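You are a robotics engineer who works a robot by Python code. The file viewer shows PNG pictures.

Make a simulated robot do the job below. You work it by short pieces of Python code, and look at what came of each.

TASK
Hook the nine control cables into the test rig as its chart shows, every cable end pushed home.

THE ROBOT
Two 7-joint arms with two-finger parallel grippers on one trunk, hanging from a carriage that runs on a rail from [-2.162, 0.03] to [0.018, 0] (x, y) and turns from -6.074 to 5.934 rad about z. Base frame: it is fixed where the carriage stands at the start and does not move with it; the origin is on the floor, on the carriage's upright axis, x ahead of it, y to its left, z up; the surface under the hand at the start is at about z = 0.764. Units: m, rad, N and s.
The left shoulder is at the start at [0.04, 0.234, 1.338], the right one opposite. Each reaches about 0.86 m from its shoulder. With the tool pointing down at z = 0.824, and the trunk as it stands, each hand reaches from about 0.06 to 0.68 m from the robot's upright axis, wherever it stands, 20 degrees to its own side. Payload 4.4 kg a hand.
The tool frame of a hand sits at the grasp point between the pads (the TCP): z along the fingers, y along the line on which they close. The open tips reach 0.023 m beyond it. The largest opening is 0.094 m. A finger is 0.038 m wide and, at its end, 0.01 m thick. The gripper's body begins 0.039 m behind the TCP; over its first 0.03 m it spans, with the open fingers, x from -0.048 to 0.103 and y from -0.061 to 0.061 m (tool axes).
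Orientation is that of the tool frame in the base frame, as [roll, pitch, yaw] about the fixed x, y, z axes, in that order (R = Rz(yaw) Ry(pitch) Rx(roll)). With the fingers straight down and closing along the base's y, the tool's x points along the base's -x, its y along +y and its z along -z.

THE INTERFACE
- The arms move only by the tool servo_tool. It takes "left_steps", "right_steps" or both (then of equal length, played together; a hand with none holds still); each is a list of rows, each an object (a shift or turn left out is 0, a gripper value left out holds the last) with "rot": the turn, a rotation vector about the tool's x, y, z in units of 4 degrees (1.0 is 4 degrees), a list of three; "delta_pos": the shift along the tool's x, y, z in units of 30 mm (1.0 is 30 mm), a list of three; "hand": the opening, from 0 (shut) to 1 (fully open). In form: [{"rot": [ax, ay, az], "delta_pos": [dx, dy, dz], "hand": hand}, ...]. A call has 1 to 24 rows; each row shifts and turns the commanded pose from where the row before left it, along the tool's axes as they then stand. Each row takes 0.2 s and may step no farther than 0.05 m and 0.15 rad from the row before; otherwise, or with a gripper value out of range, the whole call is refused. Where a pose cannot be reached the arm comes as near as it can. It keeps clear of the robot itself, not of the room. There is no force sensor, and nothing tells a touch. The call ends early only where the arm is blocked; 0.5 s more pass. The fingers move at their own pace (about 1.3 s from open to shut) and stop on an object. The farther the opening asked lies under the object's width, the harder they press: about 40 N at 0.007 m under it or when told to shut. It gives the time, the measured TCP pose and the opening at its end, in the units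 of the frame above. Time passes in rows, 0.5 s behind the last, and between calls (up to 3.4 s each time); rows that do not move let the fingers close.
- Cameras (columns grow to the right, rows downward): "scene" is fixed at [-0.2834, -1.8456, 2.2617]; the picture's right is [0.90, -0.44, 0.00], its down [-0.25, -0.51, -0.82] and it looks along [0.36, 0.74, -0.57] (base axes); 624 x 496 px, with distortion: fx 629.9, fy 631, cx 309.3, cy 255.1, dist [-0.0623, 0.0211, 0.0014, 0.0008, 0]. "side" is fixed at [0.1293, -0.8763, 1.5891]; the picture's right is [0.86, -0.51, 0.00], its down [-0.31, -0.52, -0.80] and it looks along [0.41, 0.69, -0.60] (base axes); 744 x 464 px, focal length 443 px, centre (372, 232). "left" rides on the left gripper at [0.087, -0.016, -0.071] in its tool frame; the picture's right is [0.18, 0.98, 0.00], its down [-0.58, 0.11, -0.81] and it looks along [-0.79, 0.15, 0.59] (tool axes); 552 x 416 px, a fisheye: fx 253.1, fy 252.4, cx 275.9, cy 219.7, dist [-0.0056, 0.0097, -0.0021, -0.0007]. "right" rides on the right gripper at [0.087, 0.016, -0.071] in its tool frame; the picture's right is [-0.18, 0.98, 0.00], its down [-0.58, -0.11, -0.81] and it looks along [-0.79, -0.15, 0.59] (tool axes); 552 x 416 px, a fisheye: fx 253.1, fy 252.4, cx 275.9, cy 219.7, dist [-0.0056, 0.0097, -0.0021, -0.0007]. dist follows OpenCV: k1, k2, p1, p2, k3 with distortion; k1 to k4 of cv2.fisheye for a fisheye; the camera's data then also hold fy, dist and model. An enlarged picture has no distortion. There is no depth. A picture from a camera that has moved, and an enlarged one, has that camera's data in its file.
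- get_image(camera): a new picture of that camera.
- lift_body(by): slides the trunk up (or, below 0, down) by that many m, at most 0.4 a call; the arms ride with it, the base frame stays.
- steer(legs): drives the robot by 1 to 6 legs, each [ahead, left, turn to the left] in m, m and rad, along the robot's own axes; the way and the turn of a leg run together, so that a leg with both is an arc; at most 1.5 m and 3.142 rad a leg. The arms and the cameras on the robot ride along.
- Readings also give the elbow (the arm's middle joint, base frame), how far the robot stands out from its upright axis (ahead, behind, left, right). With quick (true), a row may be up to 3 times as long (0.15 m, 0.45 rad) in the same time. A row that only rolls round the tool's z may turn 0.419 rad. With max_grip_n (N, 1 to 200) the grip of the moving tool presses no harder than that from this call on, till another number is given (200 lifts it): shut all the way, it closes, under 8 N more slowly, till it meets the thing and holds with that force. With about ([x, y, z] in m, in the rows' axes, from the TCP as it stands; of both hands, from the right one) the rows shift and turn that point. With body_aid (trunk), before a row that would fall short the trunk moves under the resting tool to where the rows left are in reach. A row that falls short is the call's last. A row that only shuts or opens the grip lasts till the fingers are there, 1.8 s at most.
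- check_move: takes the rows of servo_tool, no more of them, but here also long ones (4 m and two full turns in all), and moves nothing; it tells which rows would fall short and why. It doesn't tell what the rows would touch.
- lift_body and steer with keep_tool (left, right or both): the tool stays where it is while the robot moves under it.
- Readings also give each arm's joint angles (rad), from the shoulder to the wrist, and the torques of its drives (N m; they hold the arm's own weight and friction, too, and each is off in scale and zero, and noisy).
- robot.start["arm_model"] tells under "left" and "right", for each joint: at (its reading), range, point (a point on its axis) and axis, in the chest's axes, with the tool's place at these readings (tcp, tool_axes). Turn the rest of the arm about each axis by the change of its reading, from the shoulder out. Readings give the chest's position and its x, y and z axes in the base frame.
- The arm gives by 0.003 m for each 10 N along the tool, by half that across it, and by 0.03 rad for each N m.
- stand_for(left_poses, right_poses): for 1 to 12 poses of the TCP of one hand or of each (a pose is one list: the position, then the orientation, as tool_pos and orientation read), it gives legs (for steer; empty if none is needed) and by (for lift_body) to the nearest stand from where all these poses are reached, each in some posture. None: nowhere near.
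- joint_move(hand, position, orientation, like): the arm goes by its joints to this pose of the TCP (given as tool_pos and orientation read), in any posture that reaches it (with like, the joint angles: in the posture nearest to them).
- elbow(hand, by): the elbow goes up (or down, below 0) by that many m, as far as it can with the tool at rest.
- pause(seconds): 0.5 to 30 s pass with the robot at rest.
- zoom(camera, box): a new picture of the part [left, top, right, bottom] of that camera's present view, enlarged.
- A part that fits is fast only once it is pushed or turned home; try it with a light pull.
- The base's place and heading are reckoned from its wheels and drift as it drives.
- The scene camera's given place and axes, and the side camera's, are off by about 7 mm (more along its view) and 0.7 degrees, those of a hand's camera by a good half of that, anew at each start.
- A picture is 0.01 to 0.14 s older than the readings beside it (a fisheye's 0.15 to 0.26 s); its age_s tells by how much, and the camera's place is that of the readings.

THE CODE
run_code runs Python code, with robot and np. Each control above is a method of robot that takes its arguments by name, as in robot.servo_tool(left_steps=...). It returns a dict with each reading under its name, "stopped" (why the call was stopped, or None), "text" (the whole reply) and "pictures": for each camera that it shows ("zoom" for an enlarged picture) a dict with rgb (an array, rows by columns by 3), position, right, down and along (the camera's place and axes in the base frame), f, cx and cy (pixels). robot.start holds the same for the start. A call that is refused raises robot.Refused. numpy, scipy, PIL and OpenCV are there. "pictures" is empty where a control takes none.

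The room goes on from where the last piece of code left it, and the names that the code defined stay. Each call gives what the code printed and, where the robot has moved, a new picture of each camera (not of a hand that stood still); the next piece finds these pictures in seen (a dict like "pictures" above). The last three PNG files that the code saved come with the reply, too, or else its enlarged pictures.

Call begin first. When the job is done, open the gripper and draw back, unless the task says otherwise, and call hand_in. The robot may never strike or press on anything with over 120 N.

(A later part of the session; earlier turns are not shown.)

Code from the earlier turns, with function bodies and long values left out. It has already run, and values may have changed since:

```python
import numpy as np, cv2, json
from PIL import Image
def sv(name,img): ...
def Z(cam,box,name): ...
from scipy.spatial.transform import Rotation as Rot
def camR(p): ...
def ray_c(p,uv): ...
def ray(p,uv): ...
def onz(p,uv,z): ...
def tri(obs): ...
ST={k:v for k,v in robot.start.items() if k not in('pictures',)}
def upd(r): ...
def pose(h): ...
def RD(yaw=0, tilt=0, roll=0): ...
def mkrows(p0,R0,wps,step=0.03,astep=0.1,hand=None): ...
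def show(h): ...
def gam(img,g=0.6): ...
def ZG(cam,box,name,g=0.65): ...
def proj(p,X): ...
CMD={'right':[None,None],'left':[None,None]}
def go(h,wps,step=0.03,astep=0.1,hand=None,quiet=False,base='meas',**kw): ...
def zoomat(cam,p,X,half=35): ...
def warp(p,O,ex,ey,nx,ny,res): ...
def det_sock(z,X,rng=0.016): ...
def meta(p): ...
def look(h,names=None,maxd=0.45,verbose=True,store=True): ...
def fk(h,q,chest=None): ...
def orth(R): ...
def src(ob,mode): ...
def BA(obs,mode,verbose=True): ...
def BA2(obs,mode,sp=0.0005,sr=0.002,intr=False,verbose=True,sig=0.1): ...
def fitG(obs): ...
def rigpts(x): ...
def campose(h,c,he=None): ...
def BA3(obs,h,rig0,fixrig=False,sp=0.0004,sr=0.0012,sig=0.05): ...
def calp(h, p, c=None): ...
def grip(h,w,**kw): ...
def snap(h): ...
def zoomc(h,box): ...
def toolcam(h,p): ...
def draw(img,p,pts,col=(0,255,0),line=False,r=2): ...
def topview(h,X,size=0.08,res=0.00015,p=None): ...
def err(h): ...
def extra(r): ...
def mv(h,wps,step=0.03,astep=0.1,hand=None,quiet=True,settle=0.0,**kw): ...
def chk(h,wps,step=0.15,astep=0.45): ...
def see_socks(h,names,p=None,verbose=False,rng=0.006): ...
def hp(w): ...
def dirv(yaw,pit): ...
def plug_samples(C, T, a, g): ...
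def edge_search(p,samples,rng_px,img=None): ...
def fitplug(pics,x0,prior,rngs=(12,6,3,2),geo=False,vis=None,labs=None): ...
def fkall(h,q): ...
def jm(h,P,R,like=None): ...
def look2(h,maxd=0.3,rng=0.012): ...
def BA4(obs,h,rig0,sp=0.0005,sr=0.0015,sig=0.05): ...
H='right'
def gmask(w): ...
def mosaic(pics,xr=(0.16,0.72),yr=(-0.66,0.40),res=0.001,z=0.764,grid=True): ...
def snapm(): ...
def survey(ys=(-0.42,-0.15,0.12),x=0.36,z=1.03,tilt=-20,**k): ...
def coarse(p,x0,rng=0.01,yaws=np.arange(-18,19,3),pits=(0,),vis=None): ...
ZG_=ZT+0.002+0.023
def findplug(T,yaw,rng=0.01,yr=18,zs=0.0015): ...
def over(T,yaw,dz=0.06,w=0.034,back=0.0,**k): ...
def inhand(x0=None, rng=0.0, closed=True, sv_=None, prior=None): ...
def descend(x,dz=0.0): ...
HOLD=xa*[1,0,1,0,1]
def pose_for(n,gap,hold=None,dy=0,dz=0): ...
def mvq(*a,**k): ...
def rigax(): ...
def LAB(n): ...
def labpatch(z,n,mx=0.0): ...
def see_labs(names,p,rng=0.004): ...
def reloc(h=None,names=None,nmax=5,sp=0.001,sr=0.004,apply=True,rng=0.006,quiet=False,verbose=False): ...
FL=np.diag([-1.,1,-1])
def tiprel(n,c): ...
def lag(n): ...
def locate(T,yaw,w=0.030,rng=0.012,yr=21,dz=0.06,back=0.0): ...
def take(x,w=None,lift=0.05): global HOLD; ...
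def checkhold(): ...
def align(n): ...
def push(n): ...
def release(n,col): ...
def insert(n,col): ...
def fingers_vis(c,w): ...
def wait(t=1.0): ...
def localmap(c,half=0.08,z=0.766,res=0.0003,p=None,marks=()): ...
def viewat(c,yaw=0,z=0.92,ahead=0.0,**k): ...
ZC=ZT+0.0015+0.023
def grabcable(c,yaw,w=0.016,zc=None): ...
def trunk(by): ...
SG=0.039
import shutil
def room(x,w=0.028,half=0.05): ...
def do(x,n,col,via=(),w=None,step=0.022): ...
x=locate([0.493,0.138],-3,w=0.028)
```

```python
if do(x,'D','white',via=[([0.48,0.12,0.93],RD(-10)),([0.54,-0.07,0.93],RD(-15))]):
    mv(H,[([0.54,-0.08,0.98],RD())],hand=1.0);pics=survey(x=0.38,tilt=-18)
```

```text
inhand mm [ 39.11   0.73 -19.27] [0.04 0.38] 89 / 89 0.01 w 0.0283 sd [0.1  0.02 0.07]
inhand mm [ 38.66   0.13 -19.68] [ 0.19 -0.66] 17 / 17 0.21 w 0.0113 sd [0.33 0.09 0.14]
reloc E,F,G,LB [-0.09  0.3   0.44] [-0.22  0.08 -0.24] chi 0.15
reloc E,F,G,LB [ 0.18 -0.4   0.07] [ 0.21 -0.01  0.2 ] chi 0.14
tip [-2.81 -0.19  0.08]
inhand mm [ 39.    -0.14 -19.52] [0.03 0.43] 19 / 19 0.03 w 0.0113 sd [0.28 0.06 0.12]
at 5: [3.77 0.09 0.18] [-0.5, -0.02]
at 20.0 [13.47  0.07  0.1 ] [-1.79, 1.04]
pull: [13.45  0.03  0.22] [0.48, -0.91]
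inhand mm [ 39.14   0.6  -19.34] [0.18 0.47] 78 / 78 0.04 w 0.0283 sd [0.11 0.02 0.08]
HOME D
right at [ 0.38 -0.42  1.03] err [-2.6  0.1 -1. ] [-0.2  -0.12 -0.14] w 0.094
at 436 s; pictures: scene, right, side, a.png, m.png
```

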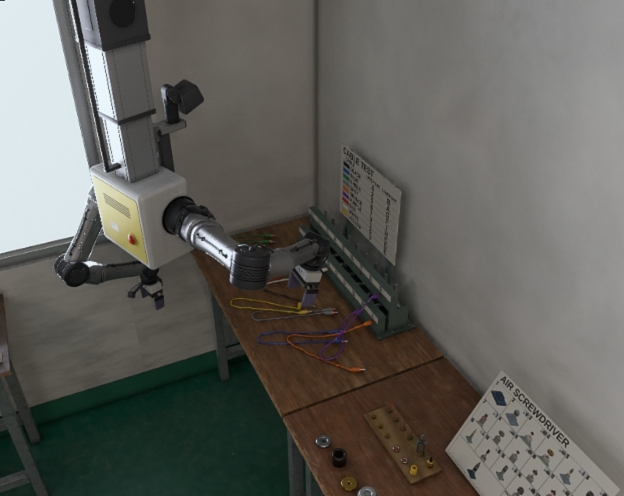

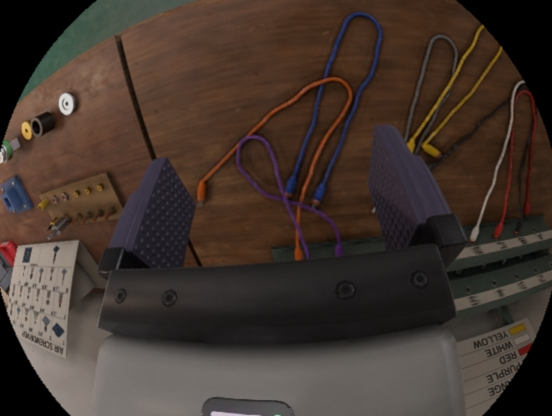

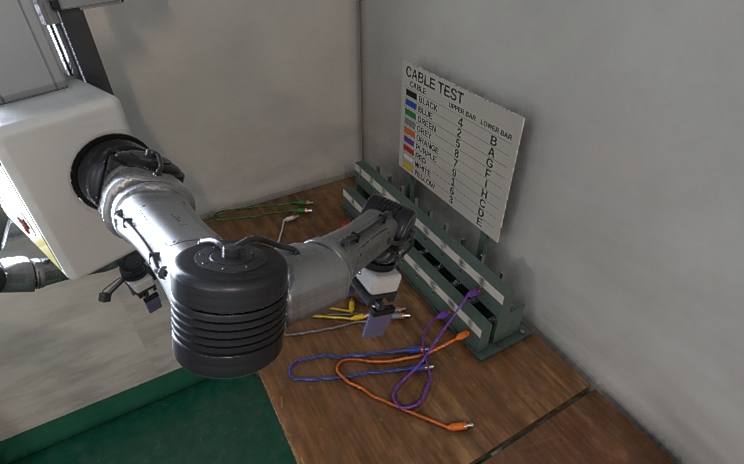

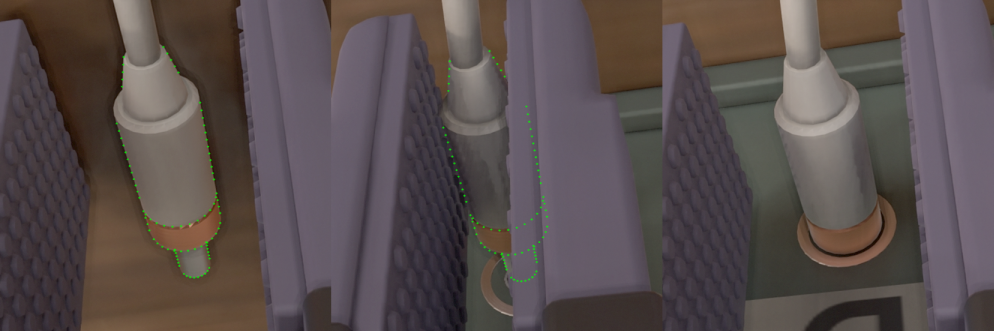

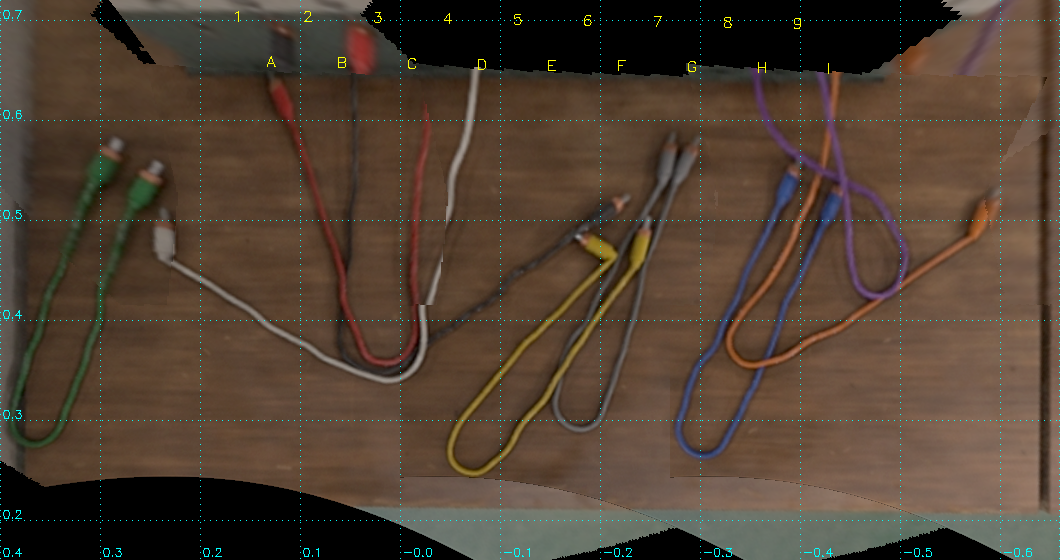

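```python
mv(H,[([0.47,-0.22,0.93],RD(-45))],step=0.04,hand=0.028/0.094)
x=locate([0.522,-0.227],-55,w=0.028);room(x,half=0.06)
```

```text
reloc E,F,LE [-0.65  0.96  0.02] [-0.22 -0.19 -0.07] chi 0.17
plug [ 0.5228 -0.2256  0.7649] [-51.9 -10.3] score 0.0081 89 / 89 0.18
at 440 s; pictures: scene, right, side, a.png, b.png
```

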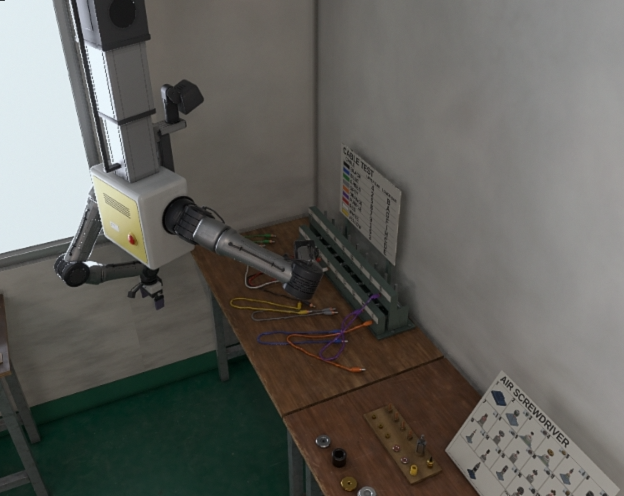

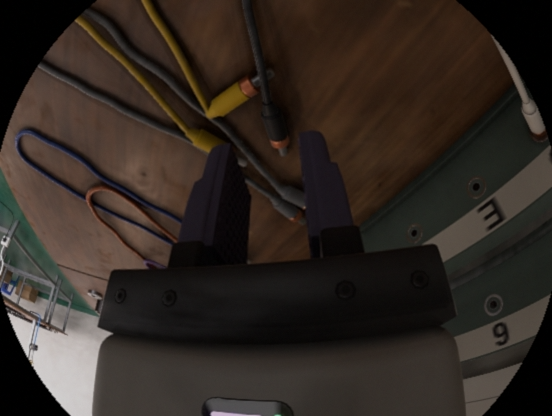

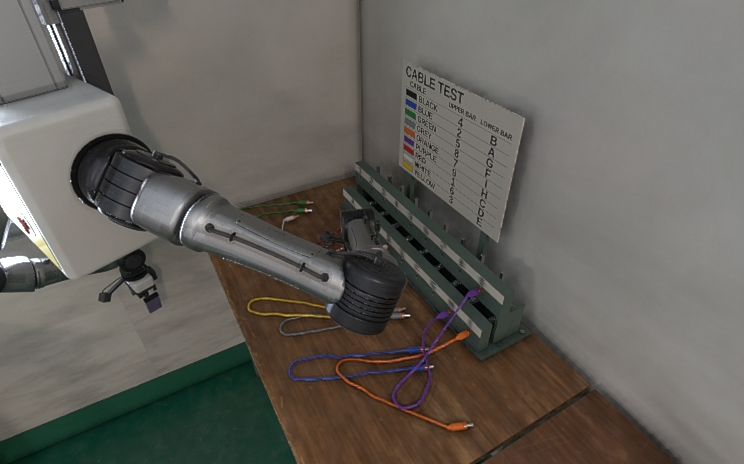

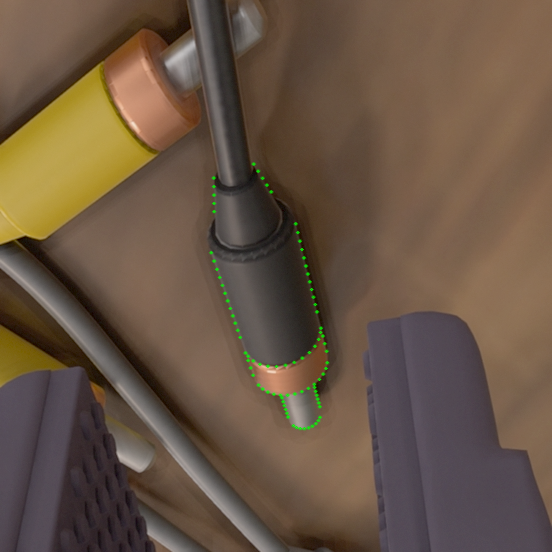

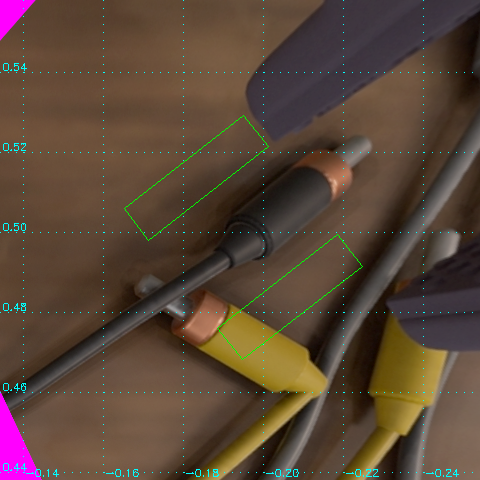

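```python
viewat([0.45,-0.12],-50,z=0.88,ahead=0.01,hand=0.018/0.094)
sv('b.png',localmap([0.455,-0.13],0.05,res=0.00025,z=0.766,marks=[([0.45,-0.125],-57,0.018)]))
```

```text
at 442 s; pictures: scene, right, side, b.png
```

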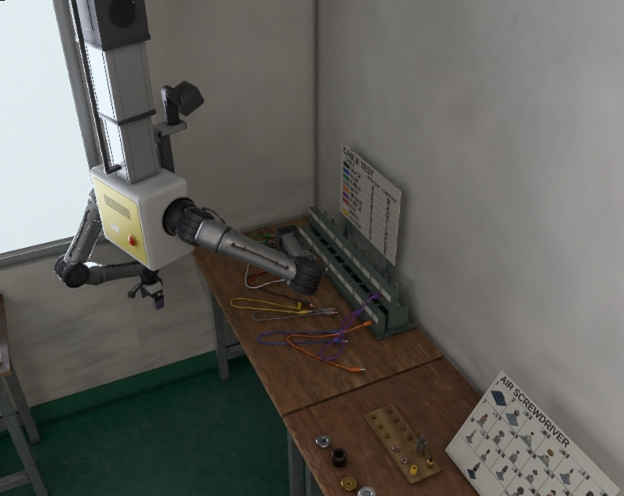

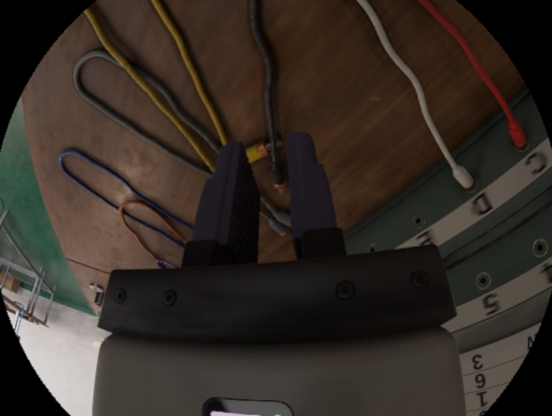

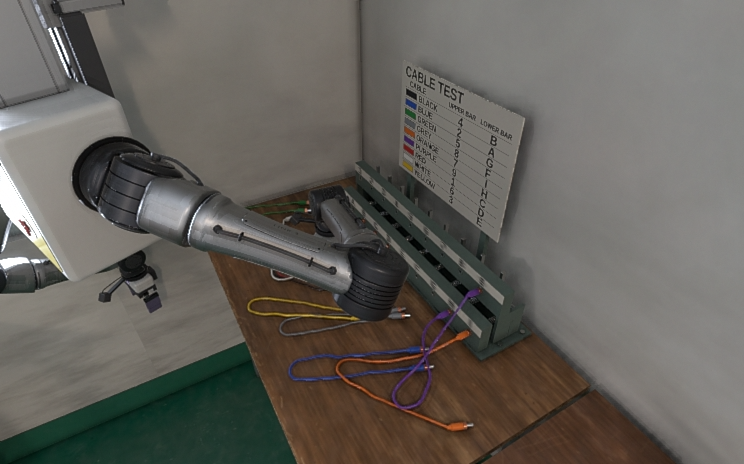

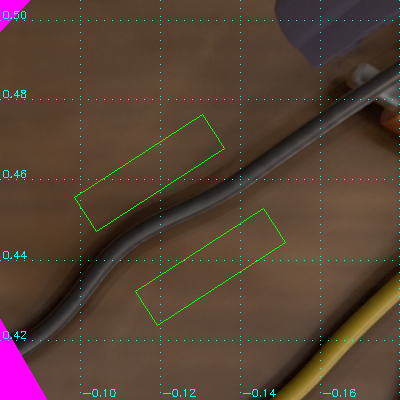

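```python
def dropcable(w=0.016,up=0.08):
    grip(H,w);wait(0.5);P,R=CMD[H];mv(H,[(P+[0,0,up],R)],step=0.02)
if grabcable([0.452,-0.125],-58):
    mv(H,[([0.452,-0.125,ZC+0.03],RD(-58)),([0.485,-0.10,ZC+0.03],RD(-42)),([0.485,-0.10,ZC+0.002],RD(-42))],step=0.012,settle=0.8)
    dropcable()
    viewat([0.49,-0.15],-30,z=0.92,hand=0.06/0.094);sv('a.png',localmap([0.53,-0.17],0.09,z=0.767))
```

```text
w 0.0038 (array([ 0.6, -0.1,  0.1]), array([ 0.16,  0.06, -0.13]))
at 455 s; pictures: scene, right, side, a.png
```

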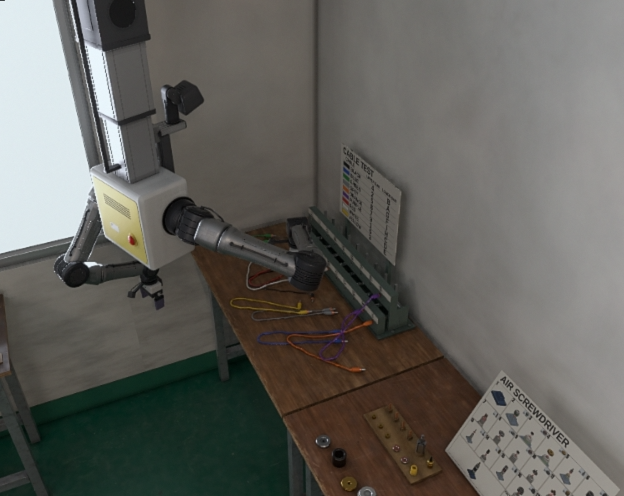

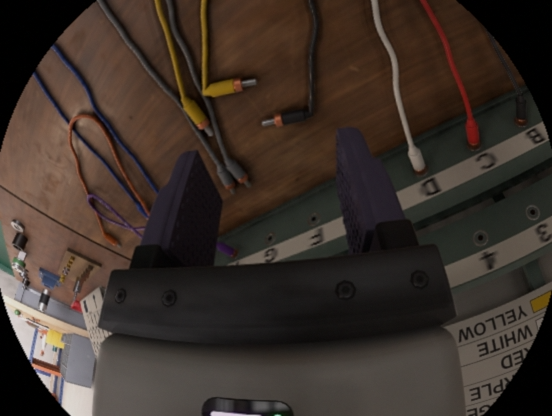

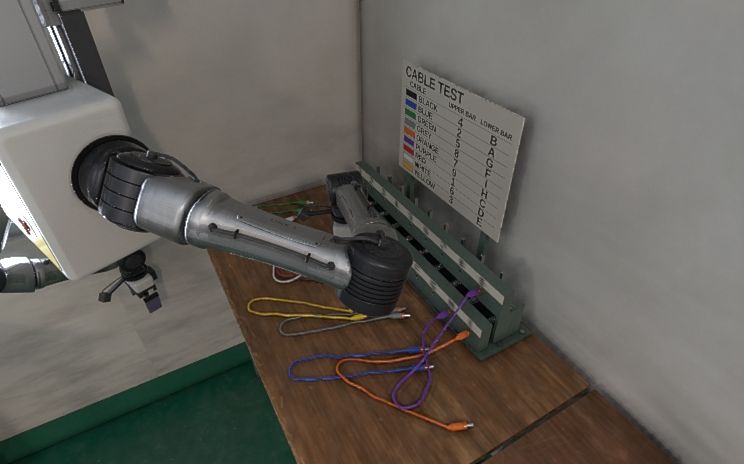

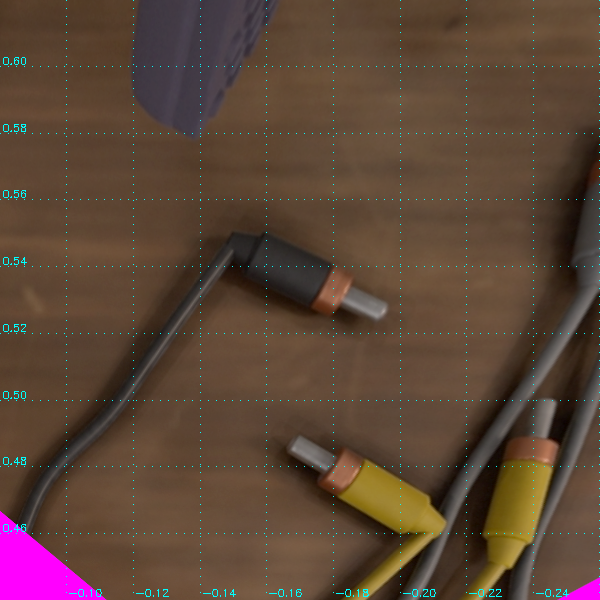

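```python
def rough(M,yaw,w=0.034):
    M=np.array(M[:2]);mv(H,[(np.r_[M,ZG_+0.05],RD(yaw))],hand=w/0.094,settle=0.8,step=0.035)
    ok=mv(H,[(np.r_[M,ZG_],RD(yaw))],step=0.012,settle=0.5)
    im=gam(zoomc(H,[205,110,345,250])['rgb']);e=err(H)
    grip(H,0);wait(0.5);print('rough w',ST[H+'_grip_width'],e)
    sv('b.png',cv2.resize(np.hstack([im,gam(zoomc(H,[205,110,345,250])['rgb'])]),None,fx=0.7,fy=0.7,interpolation=cv2.INTER_AREA))
    return ok and 0.009<ST[H+'_grip_width']<0.0135
def setdown(M,yaw,w=0.028,up=0.004):
    P,R=CMD[H]
    mv(H,[(np.r_[P[:2],max(P[2],ZG_+up)],R),(np.r_[M[:2],ZG_+up],RD(yaw)),(np.r_[M[:2],ZG_],RD(yaw))],step=0.012,astep=0.08,settle=0.5)
    grip(H,w);wait(1.0)
def findin():
    c=CMD[H];e=Rot.from_matrix(c[1]@FL).as_euler('ZYX');T=c[0]+dirv(e[0],0)*SG
    x,info,im=findplug(T[:2],np.degrees(e[0]),0.009,18);sv('a.png',im);return x
def take2(x,lift=0.05):
    # plug already between the open fingers
    global HOLD
    yaw=np.degrees(x[3]);M=x[:3]-dirv(x[3],x[4])*SG
    mv(H,[(np.r_[M[:2],ZG_],RD(yaw))],step=0.005,astep=0.06,settle=0.6)
    x0=np.r_[FL@CMD[H][1].T@(x[:3]-CMD[H][0]),0,x[4]]
    xa,info,im1,_=inhand(x0,rng=0.003,closed=False)
    if info['inl']<0.7*info['n'] or info['n']<45 or abs(xa[1])>0.004 or abs(xa[0]-SG)>0.004:
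        print('NOT closing');sv('a.png',im1);return False
    grip(H,0);wait(0.5);HOLD=xa*[1,0,1,0,1]
    P,R=CMD[H];mv(H,[(P+[0,0,lift],R)],step=0.015,settle=0.5)
    sv('a.png',np.hstack([im1,checkhold()]));return 0.009<ST[H+'_grip_width']<0.0135
print(chk(H,[([0.5385,-0.168,ZG_+0.05],RD(-90)),([0.5385,-0.168,ZG_],RD(-90))]))
if rough([0.5385,-0.168],-90,0.036):
    setdown([0.555,-0.155],-40);x=findin()
```

```text
every row is in reach
rough w 0.0121 (array([ 0.6, -0.4,  1.4]), array([-0.06,  0.21,  0.13]))
plug [ 0.5889 -0.1787  0.7665] [-34.7   0.8] score 0.0097 88 / 88 0.13
at 467 s; pictures: scene, right, side, b.png, a.png
```

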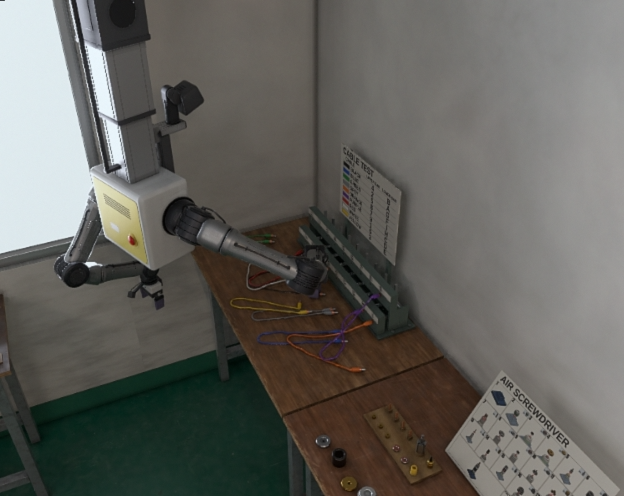

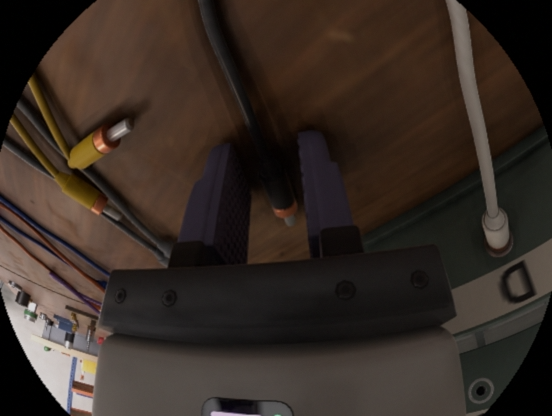

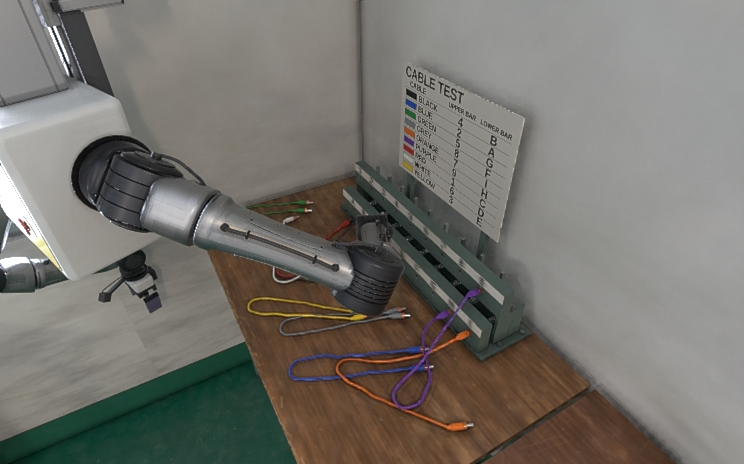

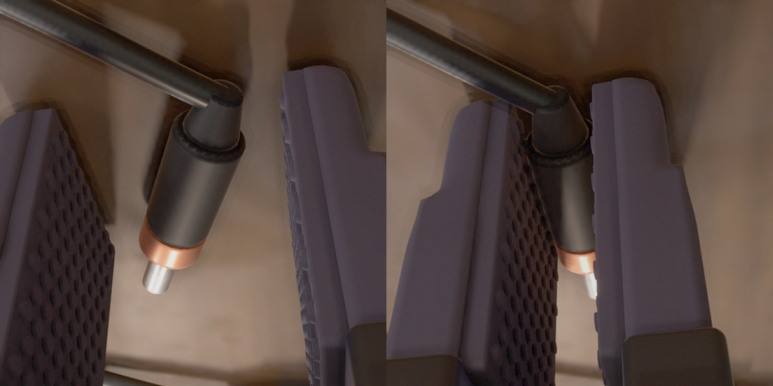

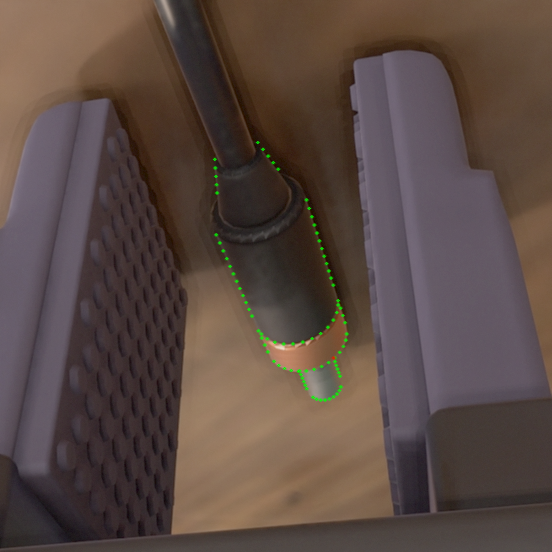

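```python
def do(x,n,col,via=(),w=None,step=0.022,between=False):
    if not (take2(x) if between else take(x,w=w)): return False
    return do2(n,col,via,step)
def do2(n,col,via=(),step=0.022):
    t0=np.array(Image.open('a.png'));P,R=pose_for(n,0.03)
    wps=list(via)+[(P+[0,0,0.02],R)];t=chk(H,wps+[pose_for(n,-0.024)])
    if 'every row' not in t: print(t);return False
    if not mv(H,wps,step=step,settle=0.6): return False
    ok=insert(n,col)
    a=np.array(Image.open('a.png'))
    sv('a.png',cv2.resize(np.hstack([t0[:,:552],a]),None,fx=0.6,fy=0.6,interpolation=cv2.INTER_AREA))
    return ok
if do(x,'4','black',via=[([0.56,-0.10,0.93],RD(-15))],between=True):
    mv(H,[([0.54,-0.1,1.01],RD())],hand=1.0)
    viewat([0.48,-0.22],0,z=0.94);sv('b.png',localmap([0.52,-0.22],0.10,z=0.767,res=0.00035))
```

```text
inhand mm [ 39.18  -0.51 -19.54] [-0.1   0.72] 87 / 89 0.24 w 0.0277 sd [0.12 0.02 0.08]
inhand mm [ 39.81  -0.36 -19.94] [-0.21  0.5 ] 20 / 20 0.23 w 0.0115 sd [0.3  0.06 0.14]
reloc 3,5,2,6,E [-0.03 -0.84  0.49] [0.18 0.08 0.14] chi 0.28
reloc 3,5,2,6 [-0.11  0.09  0.26] [0.18 0.07 0.14] chi 0.19
tip [-3.14  0.25  0.21]
inhand mm [ 39.7   -0.27 -19.88] [-0.13  0.37] 19 / 19 0.2 w 0.0115 sd [0.3  0.06 0.13]
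at 5: [ 3.95  0.08 -0.26] [-0.58, 0.07]
at 20.0 [13.39  0.05 -0.37] [-1.91, 1.7]
pull: [13.37  0.03 -0.26] [0.52, -0.97]
inhand mm [ 41.12   0.2  -18.41] [1.18 6.27] 78 / 78 0.31 w 0.0283 sd [0.14 0.03 0.09]
HOME 4
at 492 s; pictures: scene, right, side, a.png, b.png
```

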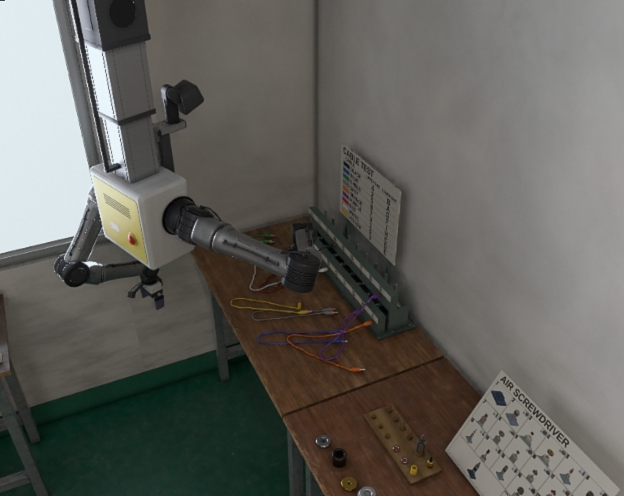

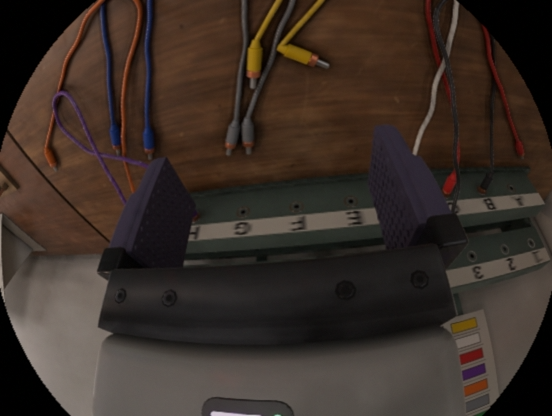

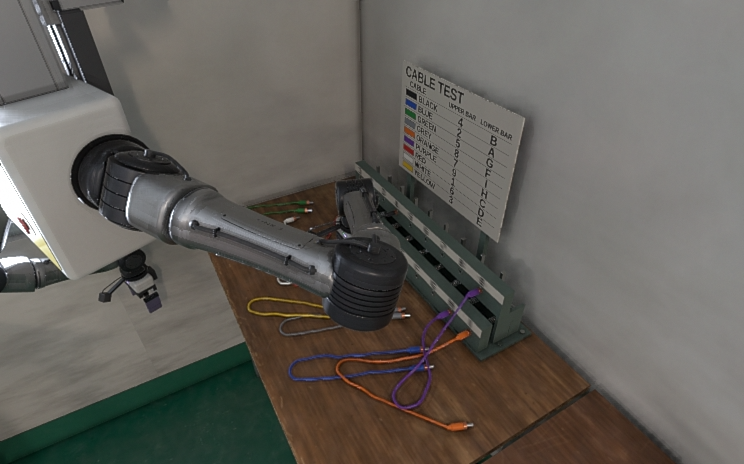

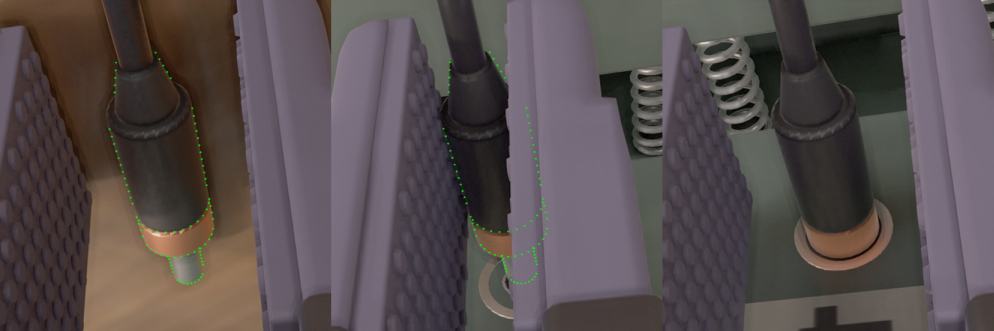

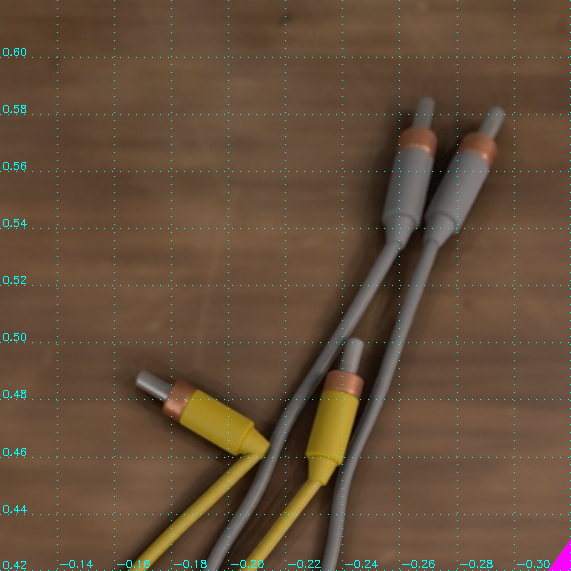

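```python
mv(H,[([0.50,-0.1,0.99],RD()),([0.52,0.12,0.96],RD())],step=0.04)
viewat([0.52,0.12],0,z=0.93);reloc();sv('a.png',localmap([0.56,0.14],0.11,z=0.765,res=0.00035,marks=[([0.555,0.095],17,0.016)]))
```

```text
reloc A,LA,LB [ 0.25  0.69 -0.34] [-0.16 -0.01 -0.09] chi 0.08
at 496 s; pictures: scene, right, side, a.png
```

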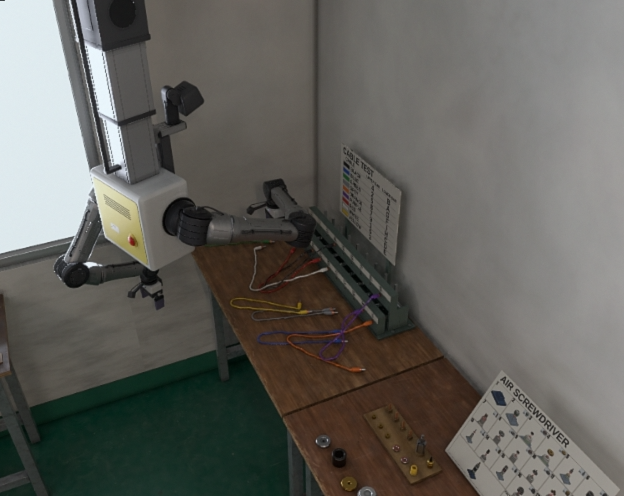

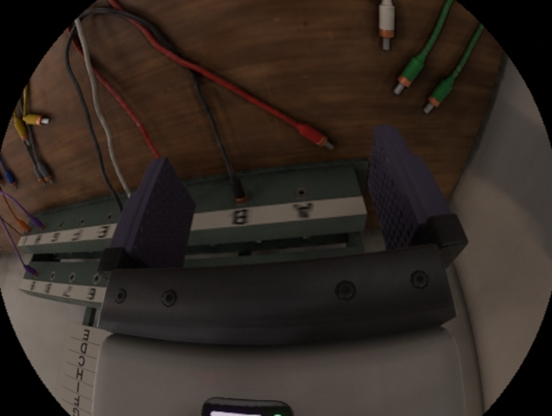

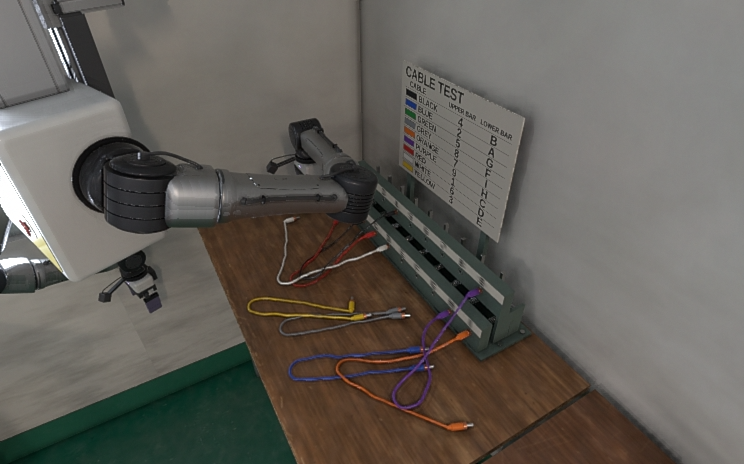

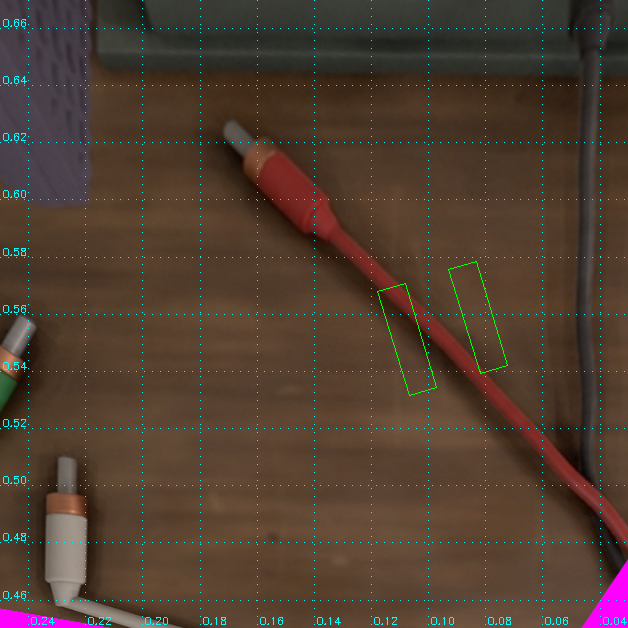

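```python
if grabcable([0.566,0.109],45):
    mv(H,[([0.566,0.109,ZC+0.003],RD(45)),([0.535,0.105,ZC+0.003],RD(55)),([0.51,0.115,ZC+0.002],RD(68))],step=0.01,settle=1.0)
    dropcable()
    viewat([0.50,0.14],10,z=0.93,hand=1.0);sv('a.png',localmap([0.54,0.16],0.11,z=0.766,res=0.0004))
```

```text
w 0.0038 (array([2.2, 0.6, 1. ]), array([-0.02,  0.06, -0.28]))
at 511 s; pictures: scene, right, side, a.png
```

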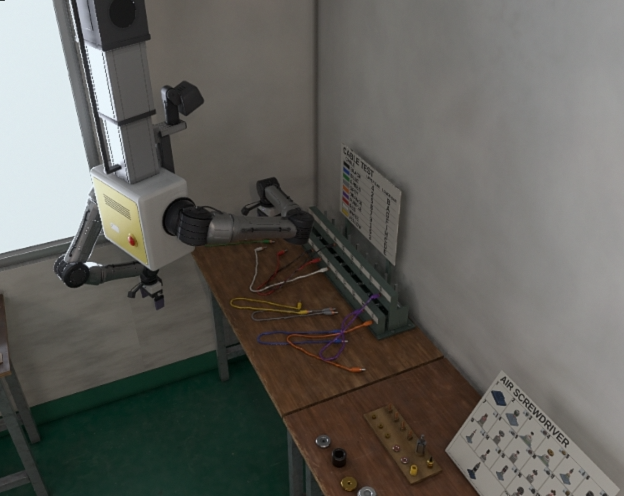

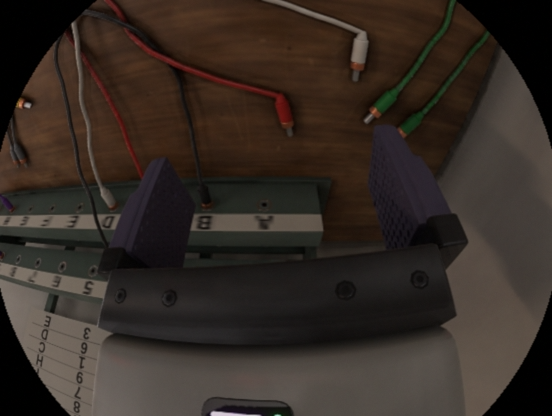

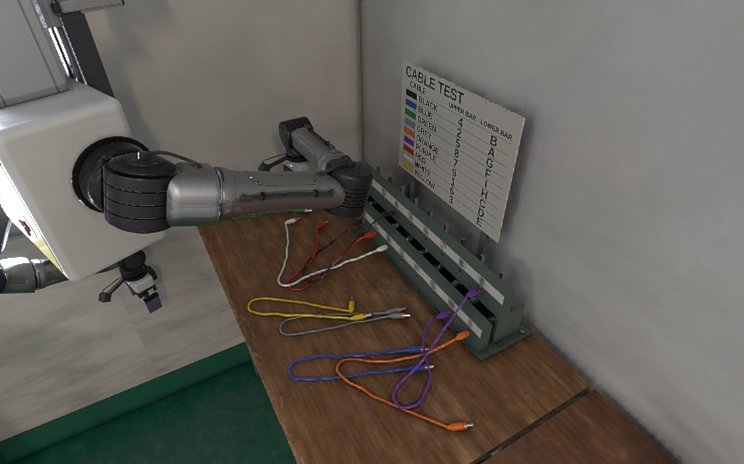

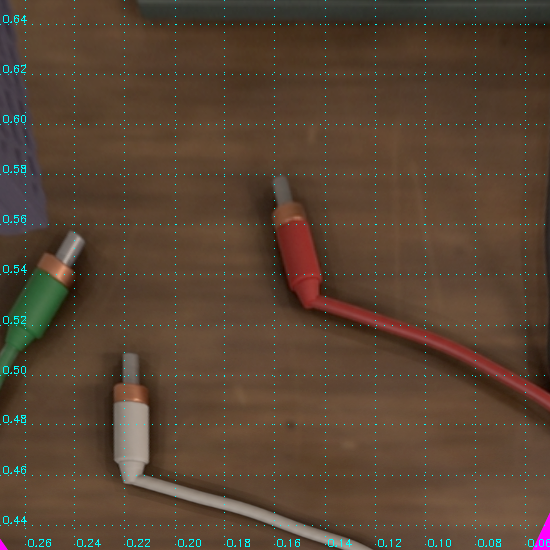

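```python
mv(H,[([0.47,0.1,0.99],RD()),([0.46,-0.19,0.97],RD(40))],step=0.04,hand=0.028/0.094)
x=locate([0.487,-0.168],61,w=0.028)
M=x[:2]-dirv(x[3],0)[:2]*0.021
sv('b.png',localmap(M,0.05,res=0.00025,z=0.766,marks=[(M,np.degrees(x[3]),0.026)]))
```

```text
reloc G,F,LG,LF [ 0.51  0.07 -0.04] [-0.23 -0.03 -0.35] chi 0.38
plug [ 0.4871 -0.1695  0.7669] [59.4  0.2] score 0.0107 89 / 89 0.07
at 515 s; pictures: scene, right, side, a.png, b.png
```

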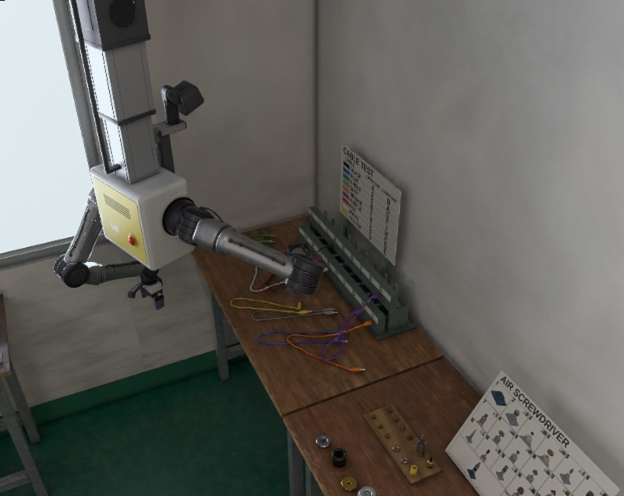

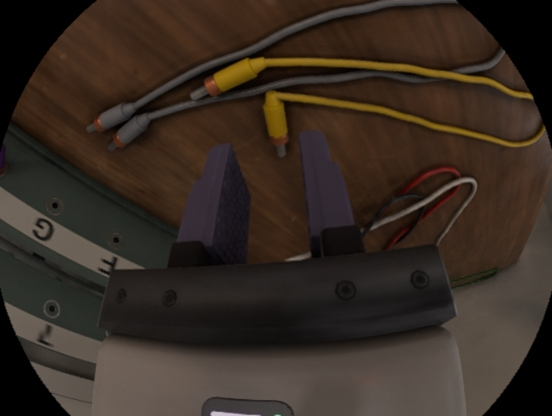

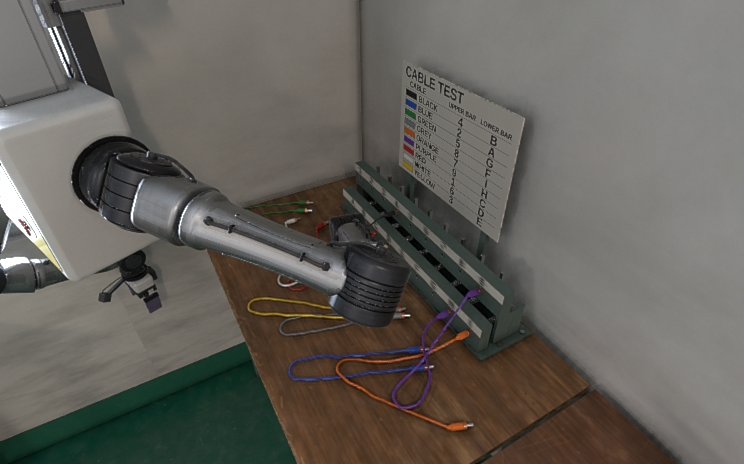

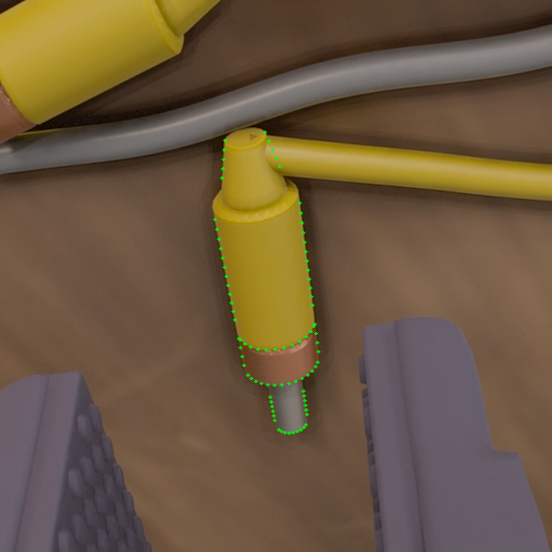

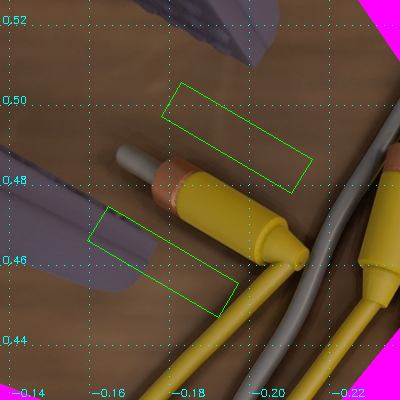

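```python
def findin(s=None):
    c=CMD[H];e=Rot.from_matrix(c[1]@FL).as_euler('ZYX');T=c[0]+dirv(e[0],0)*(s or SG)
    x,info,im=findplug(T[:2],np.degrees(e[0]),0.009,18);sv('a.png',im);return x
M=x[:2]-dirv(x[3],0)[:2]*0.019
if rough(M,59.4,0.025):
    mv(H,[(np.r_[M,ZG_+0.015],RD(59.4)),([0.50,-0.145,ZG_+0.012],RD(30))],step=0.012)
    setdown([0.52,-0.16],-22);x=findin(0.019)
```

```text
rough w 0.0119 (array([-1.5027,  0.0789,  1.4   ]), array([ 0.21, -0.09,  0.16]))
plug [ 0.5395 -0.1601  0.7665] [-19.4   0.4] score 0.0116 80 / 80 0.08
at 528 s; pictures: scene, right, side, b.png, a.png
```

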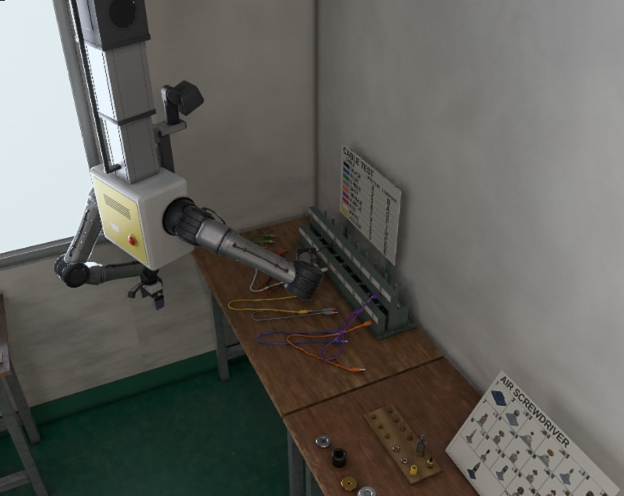

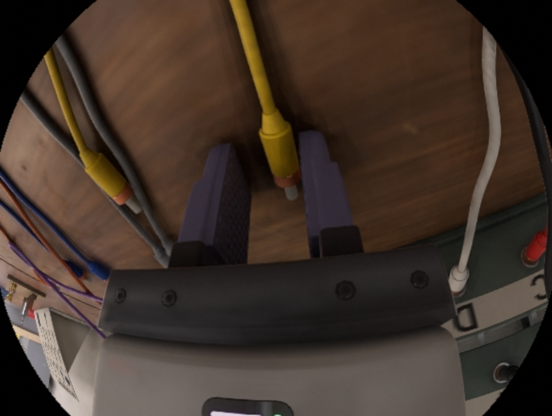

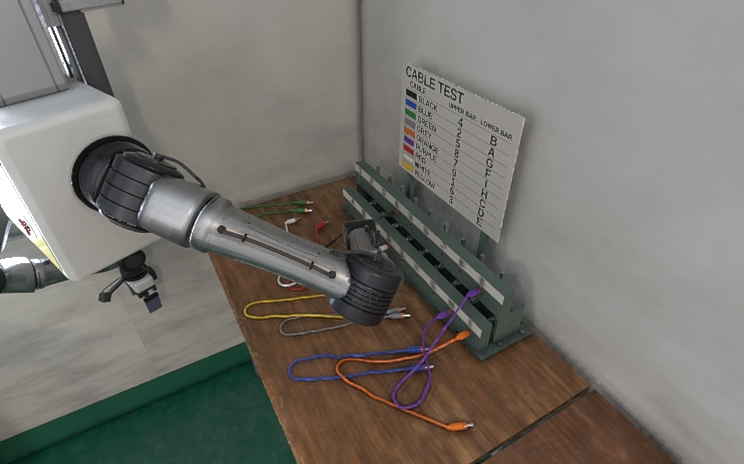

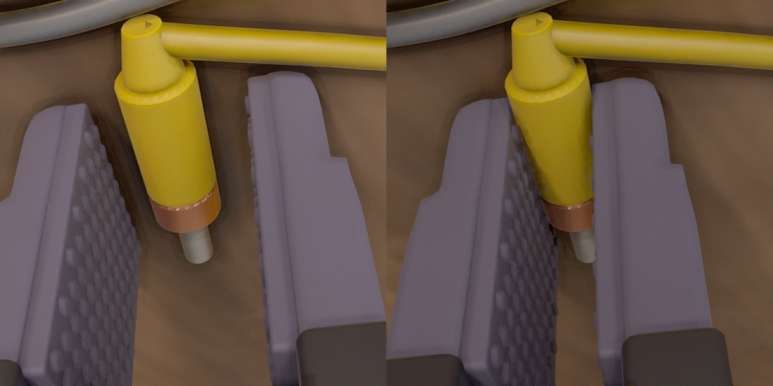

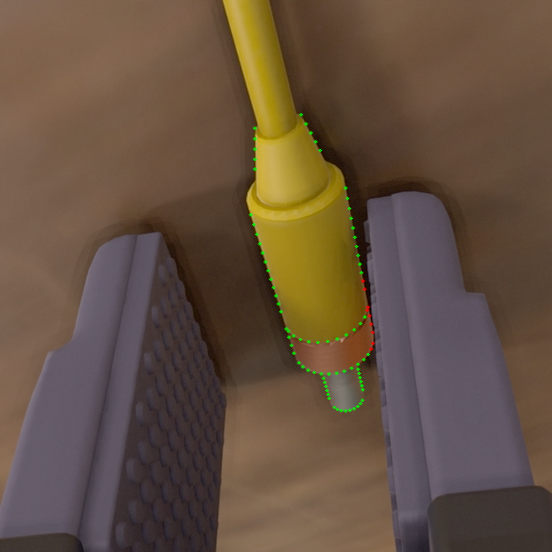

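```python
def take2(x,lift=0.05,lat=0.5):
    global HOLD
    yaw=np.degrees(x[3]);M=x[:3]-dirv(x[3],x[4])*SG;l=dirv(x[3]+np.pi/2,0)
    M=M-(1-lat)*l*((M-CMD[H][0])@l)
    mv(H,[(np.r_[M[:2],ZG_],RD(yaw))],step=0.005,astep=0.06,settle=0.8)
    x0=np.r_[FL@CMD[H][1].T@(x[:3]-CMD[H][0]),0,x[4]]
    xa,info,im1,_=inhand(x0,rng=0.006,closed=False)
    if info['inl']<0.7*info['n'] or info['n']<40 or abs(xa[0]-SG)>0.004 or abs(xa[3])>0.15:
        print('NOT closing');sv('a.png',im1);return False
    grip(H,0);wait(0.5);HOLD=xa*[1,0,1,0,1]
    P,R=CMD[H];mv(H,[(P+[0,0,lift],R)],step=0.015,settle=0.5)
    sv('a.png',np.hstack([im1,checkhold()]));return 0.009<ST[H+'_grip_width']<0.0135
if do(x,'3','yellow',via=[([0.52,-0.14,0.95],RD(-5)),([0.58,0.02,0.96],RD(10))],between=True):
    mv(H,[([0.54,-0.0,1.01],RD())],hand=1.0);pics=survey(x=0.38,tilt=-18)
```

```text
inhand mm [ 39.16   3.08 -19.12] [-0.16  0.4 ] 89 / 89 0.08 w 0.0278 sd [0.11 0.02 0.07]
inhand mm [ 39.54  -0.03 -19.57] [-0.21 -1.85] 18 / 18 0.13 w 0.0115 sd [0.32 0.07 0.14]
reloc 2,1,A,5,E [-2.2  -0.35  0.26] [ 0.24 -0.    0.11] chi 0.3
reloc 2,1,A,5 [ 0.08  0.84 -0.09] [ 0.25 -0.03  0.12] chi 0.18
tip [-2.92  1.01 -0.07]
reloc 2,1,A,5 [ 1.    0.47 -0.2 ] [-0.2   0.17  0.12] chi 0.19
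tip [-2.06  0.49 -0.31]
reloc 2,1,A,5 [-0.08 -0.37  0.57] [-0.2   0.19  0.12] chi 0.18
tip [-3.13 -0.36  0.45]
inhand mm [ 39.96  -0.15 -19.38] [-0.13 -0.65] 18 / 18 0.24 w 0.0115 sd [0.31 0.07 0.15]
at 5: [ 4.21 -0.02 -0.24] [-0.43, -0.12]
at 20.0 [12.43  0.04 -0.27] [-2.21, 1.78]
at 24.0 [12.75  0.12 -1.05] [-3.19, 2.87]
at 28.0 [13.7   0.13 -1.98] [-4.09, 3.65]
pull: [13.36  0.02 -1.69] [0.68, -1.28]
inhand mm [ 39.02  -0.22 -18.84] [0.23 3.09] 81 / 81 0.01 w 0.0286 sd [0.1  0.02 0.07]
HOME 3
right at [ 0.38 -0.15  1.03] err [-2.7  2.3 -1.6] [ 0.03 -0.52 -0.39] w 0.0938
right at [ 0.38 -0.42  1.03] err [-2.5  1.  -2.4] [ 0.03 -0.41 -0.39] w 0.0938
at 565 s; pictures: scene, right, side, a.png, m.png
```

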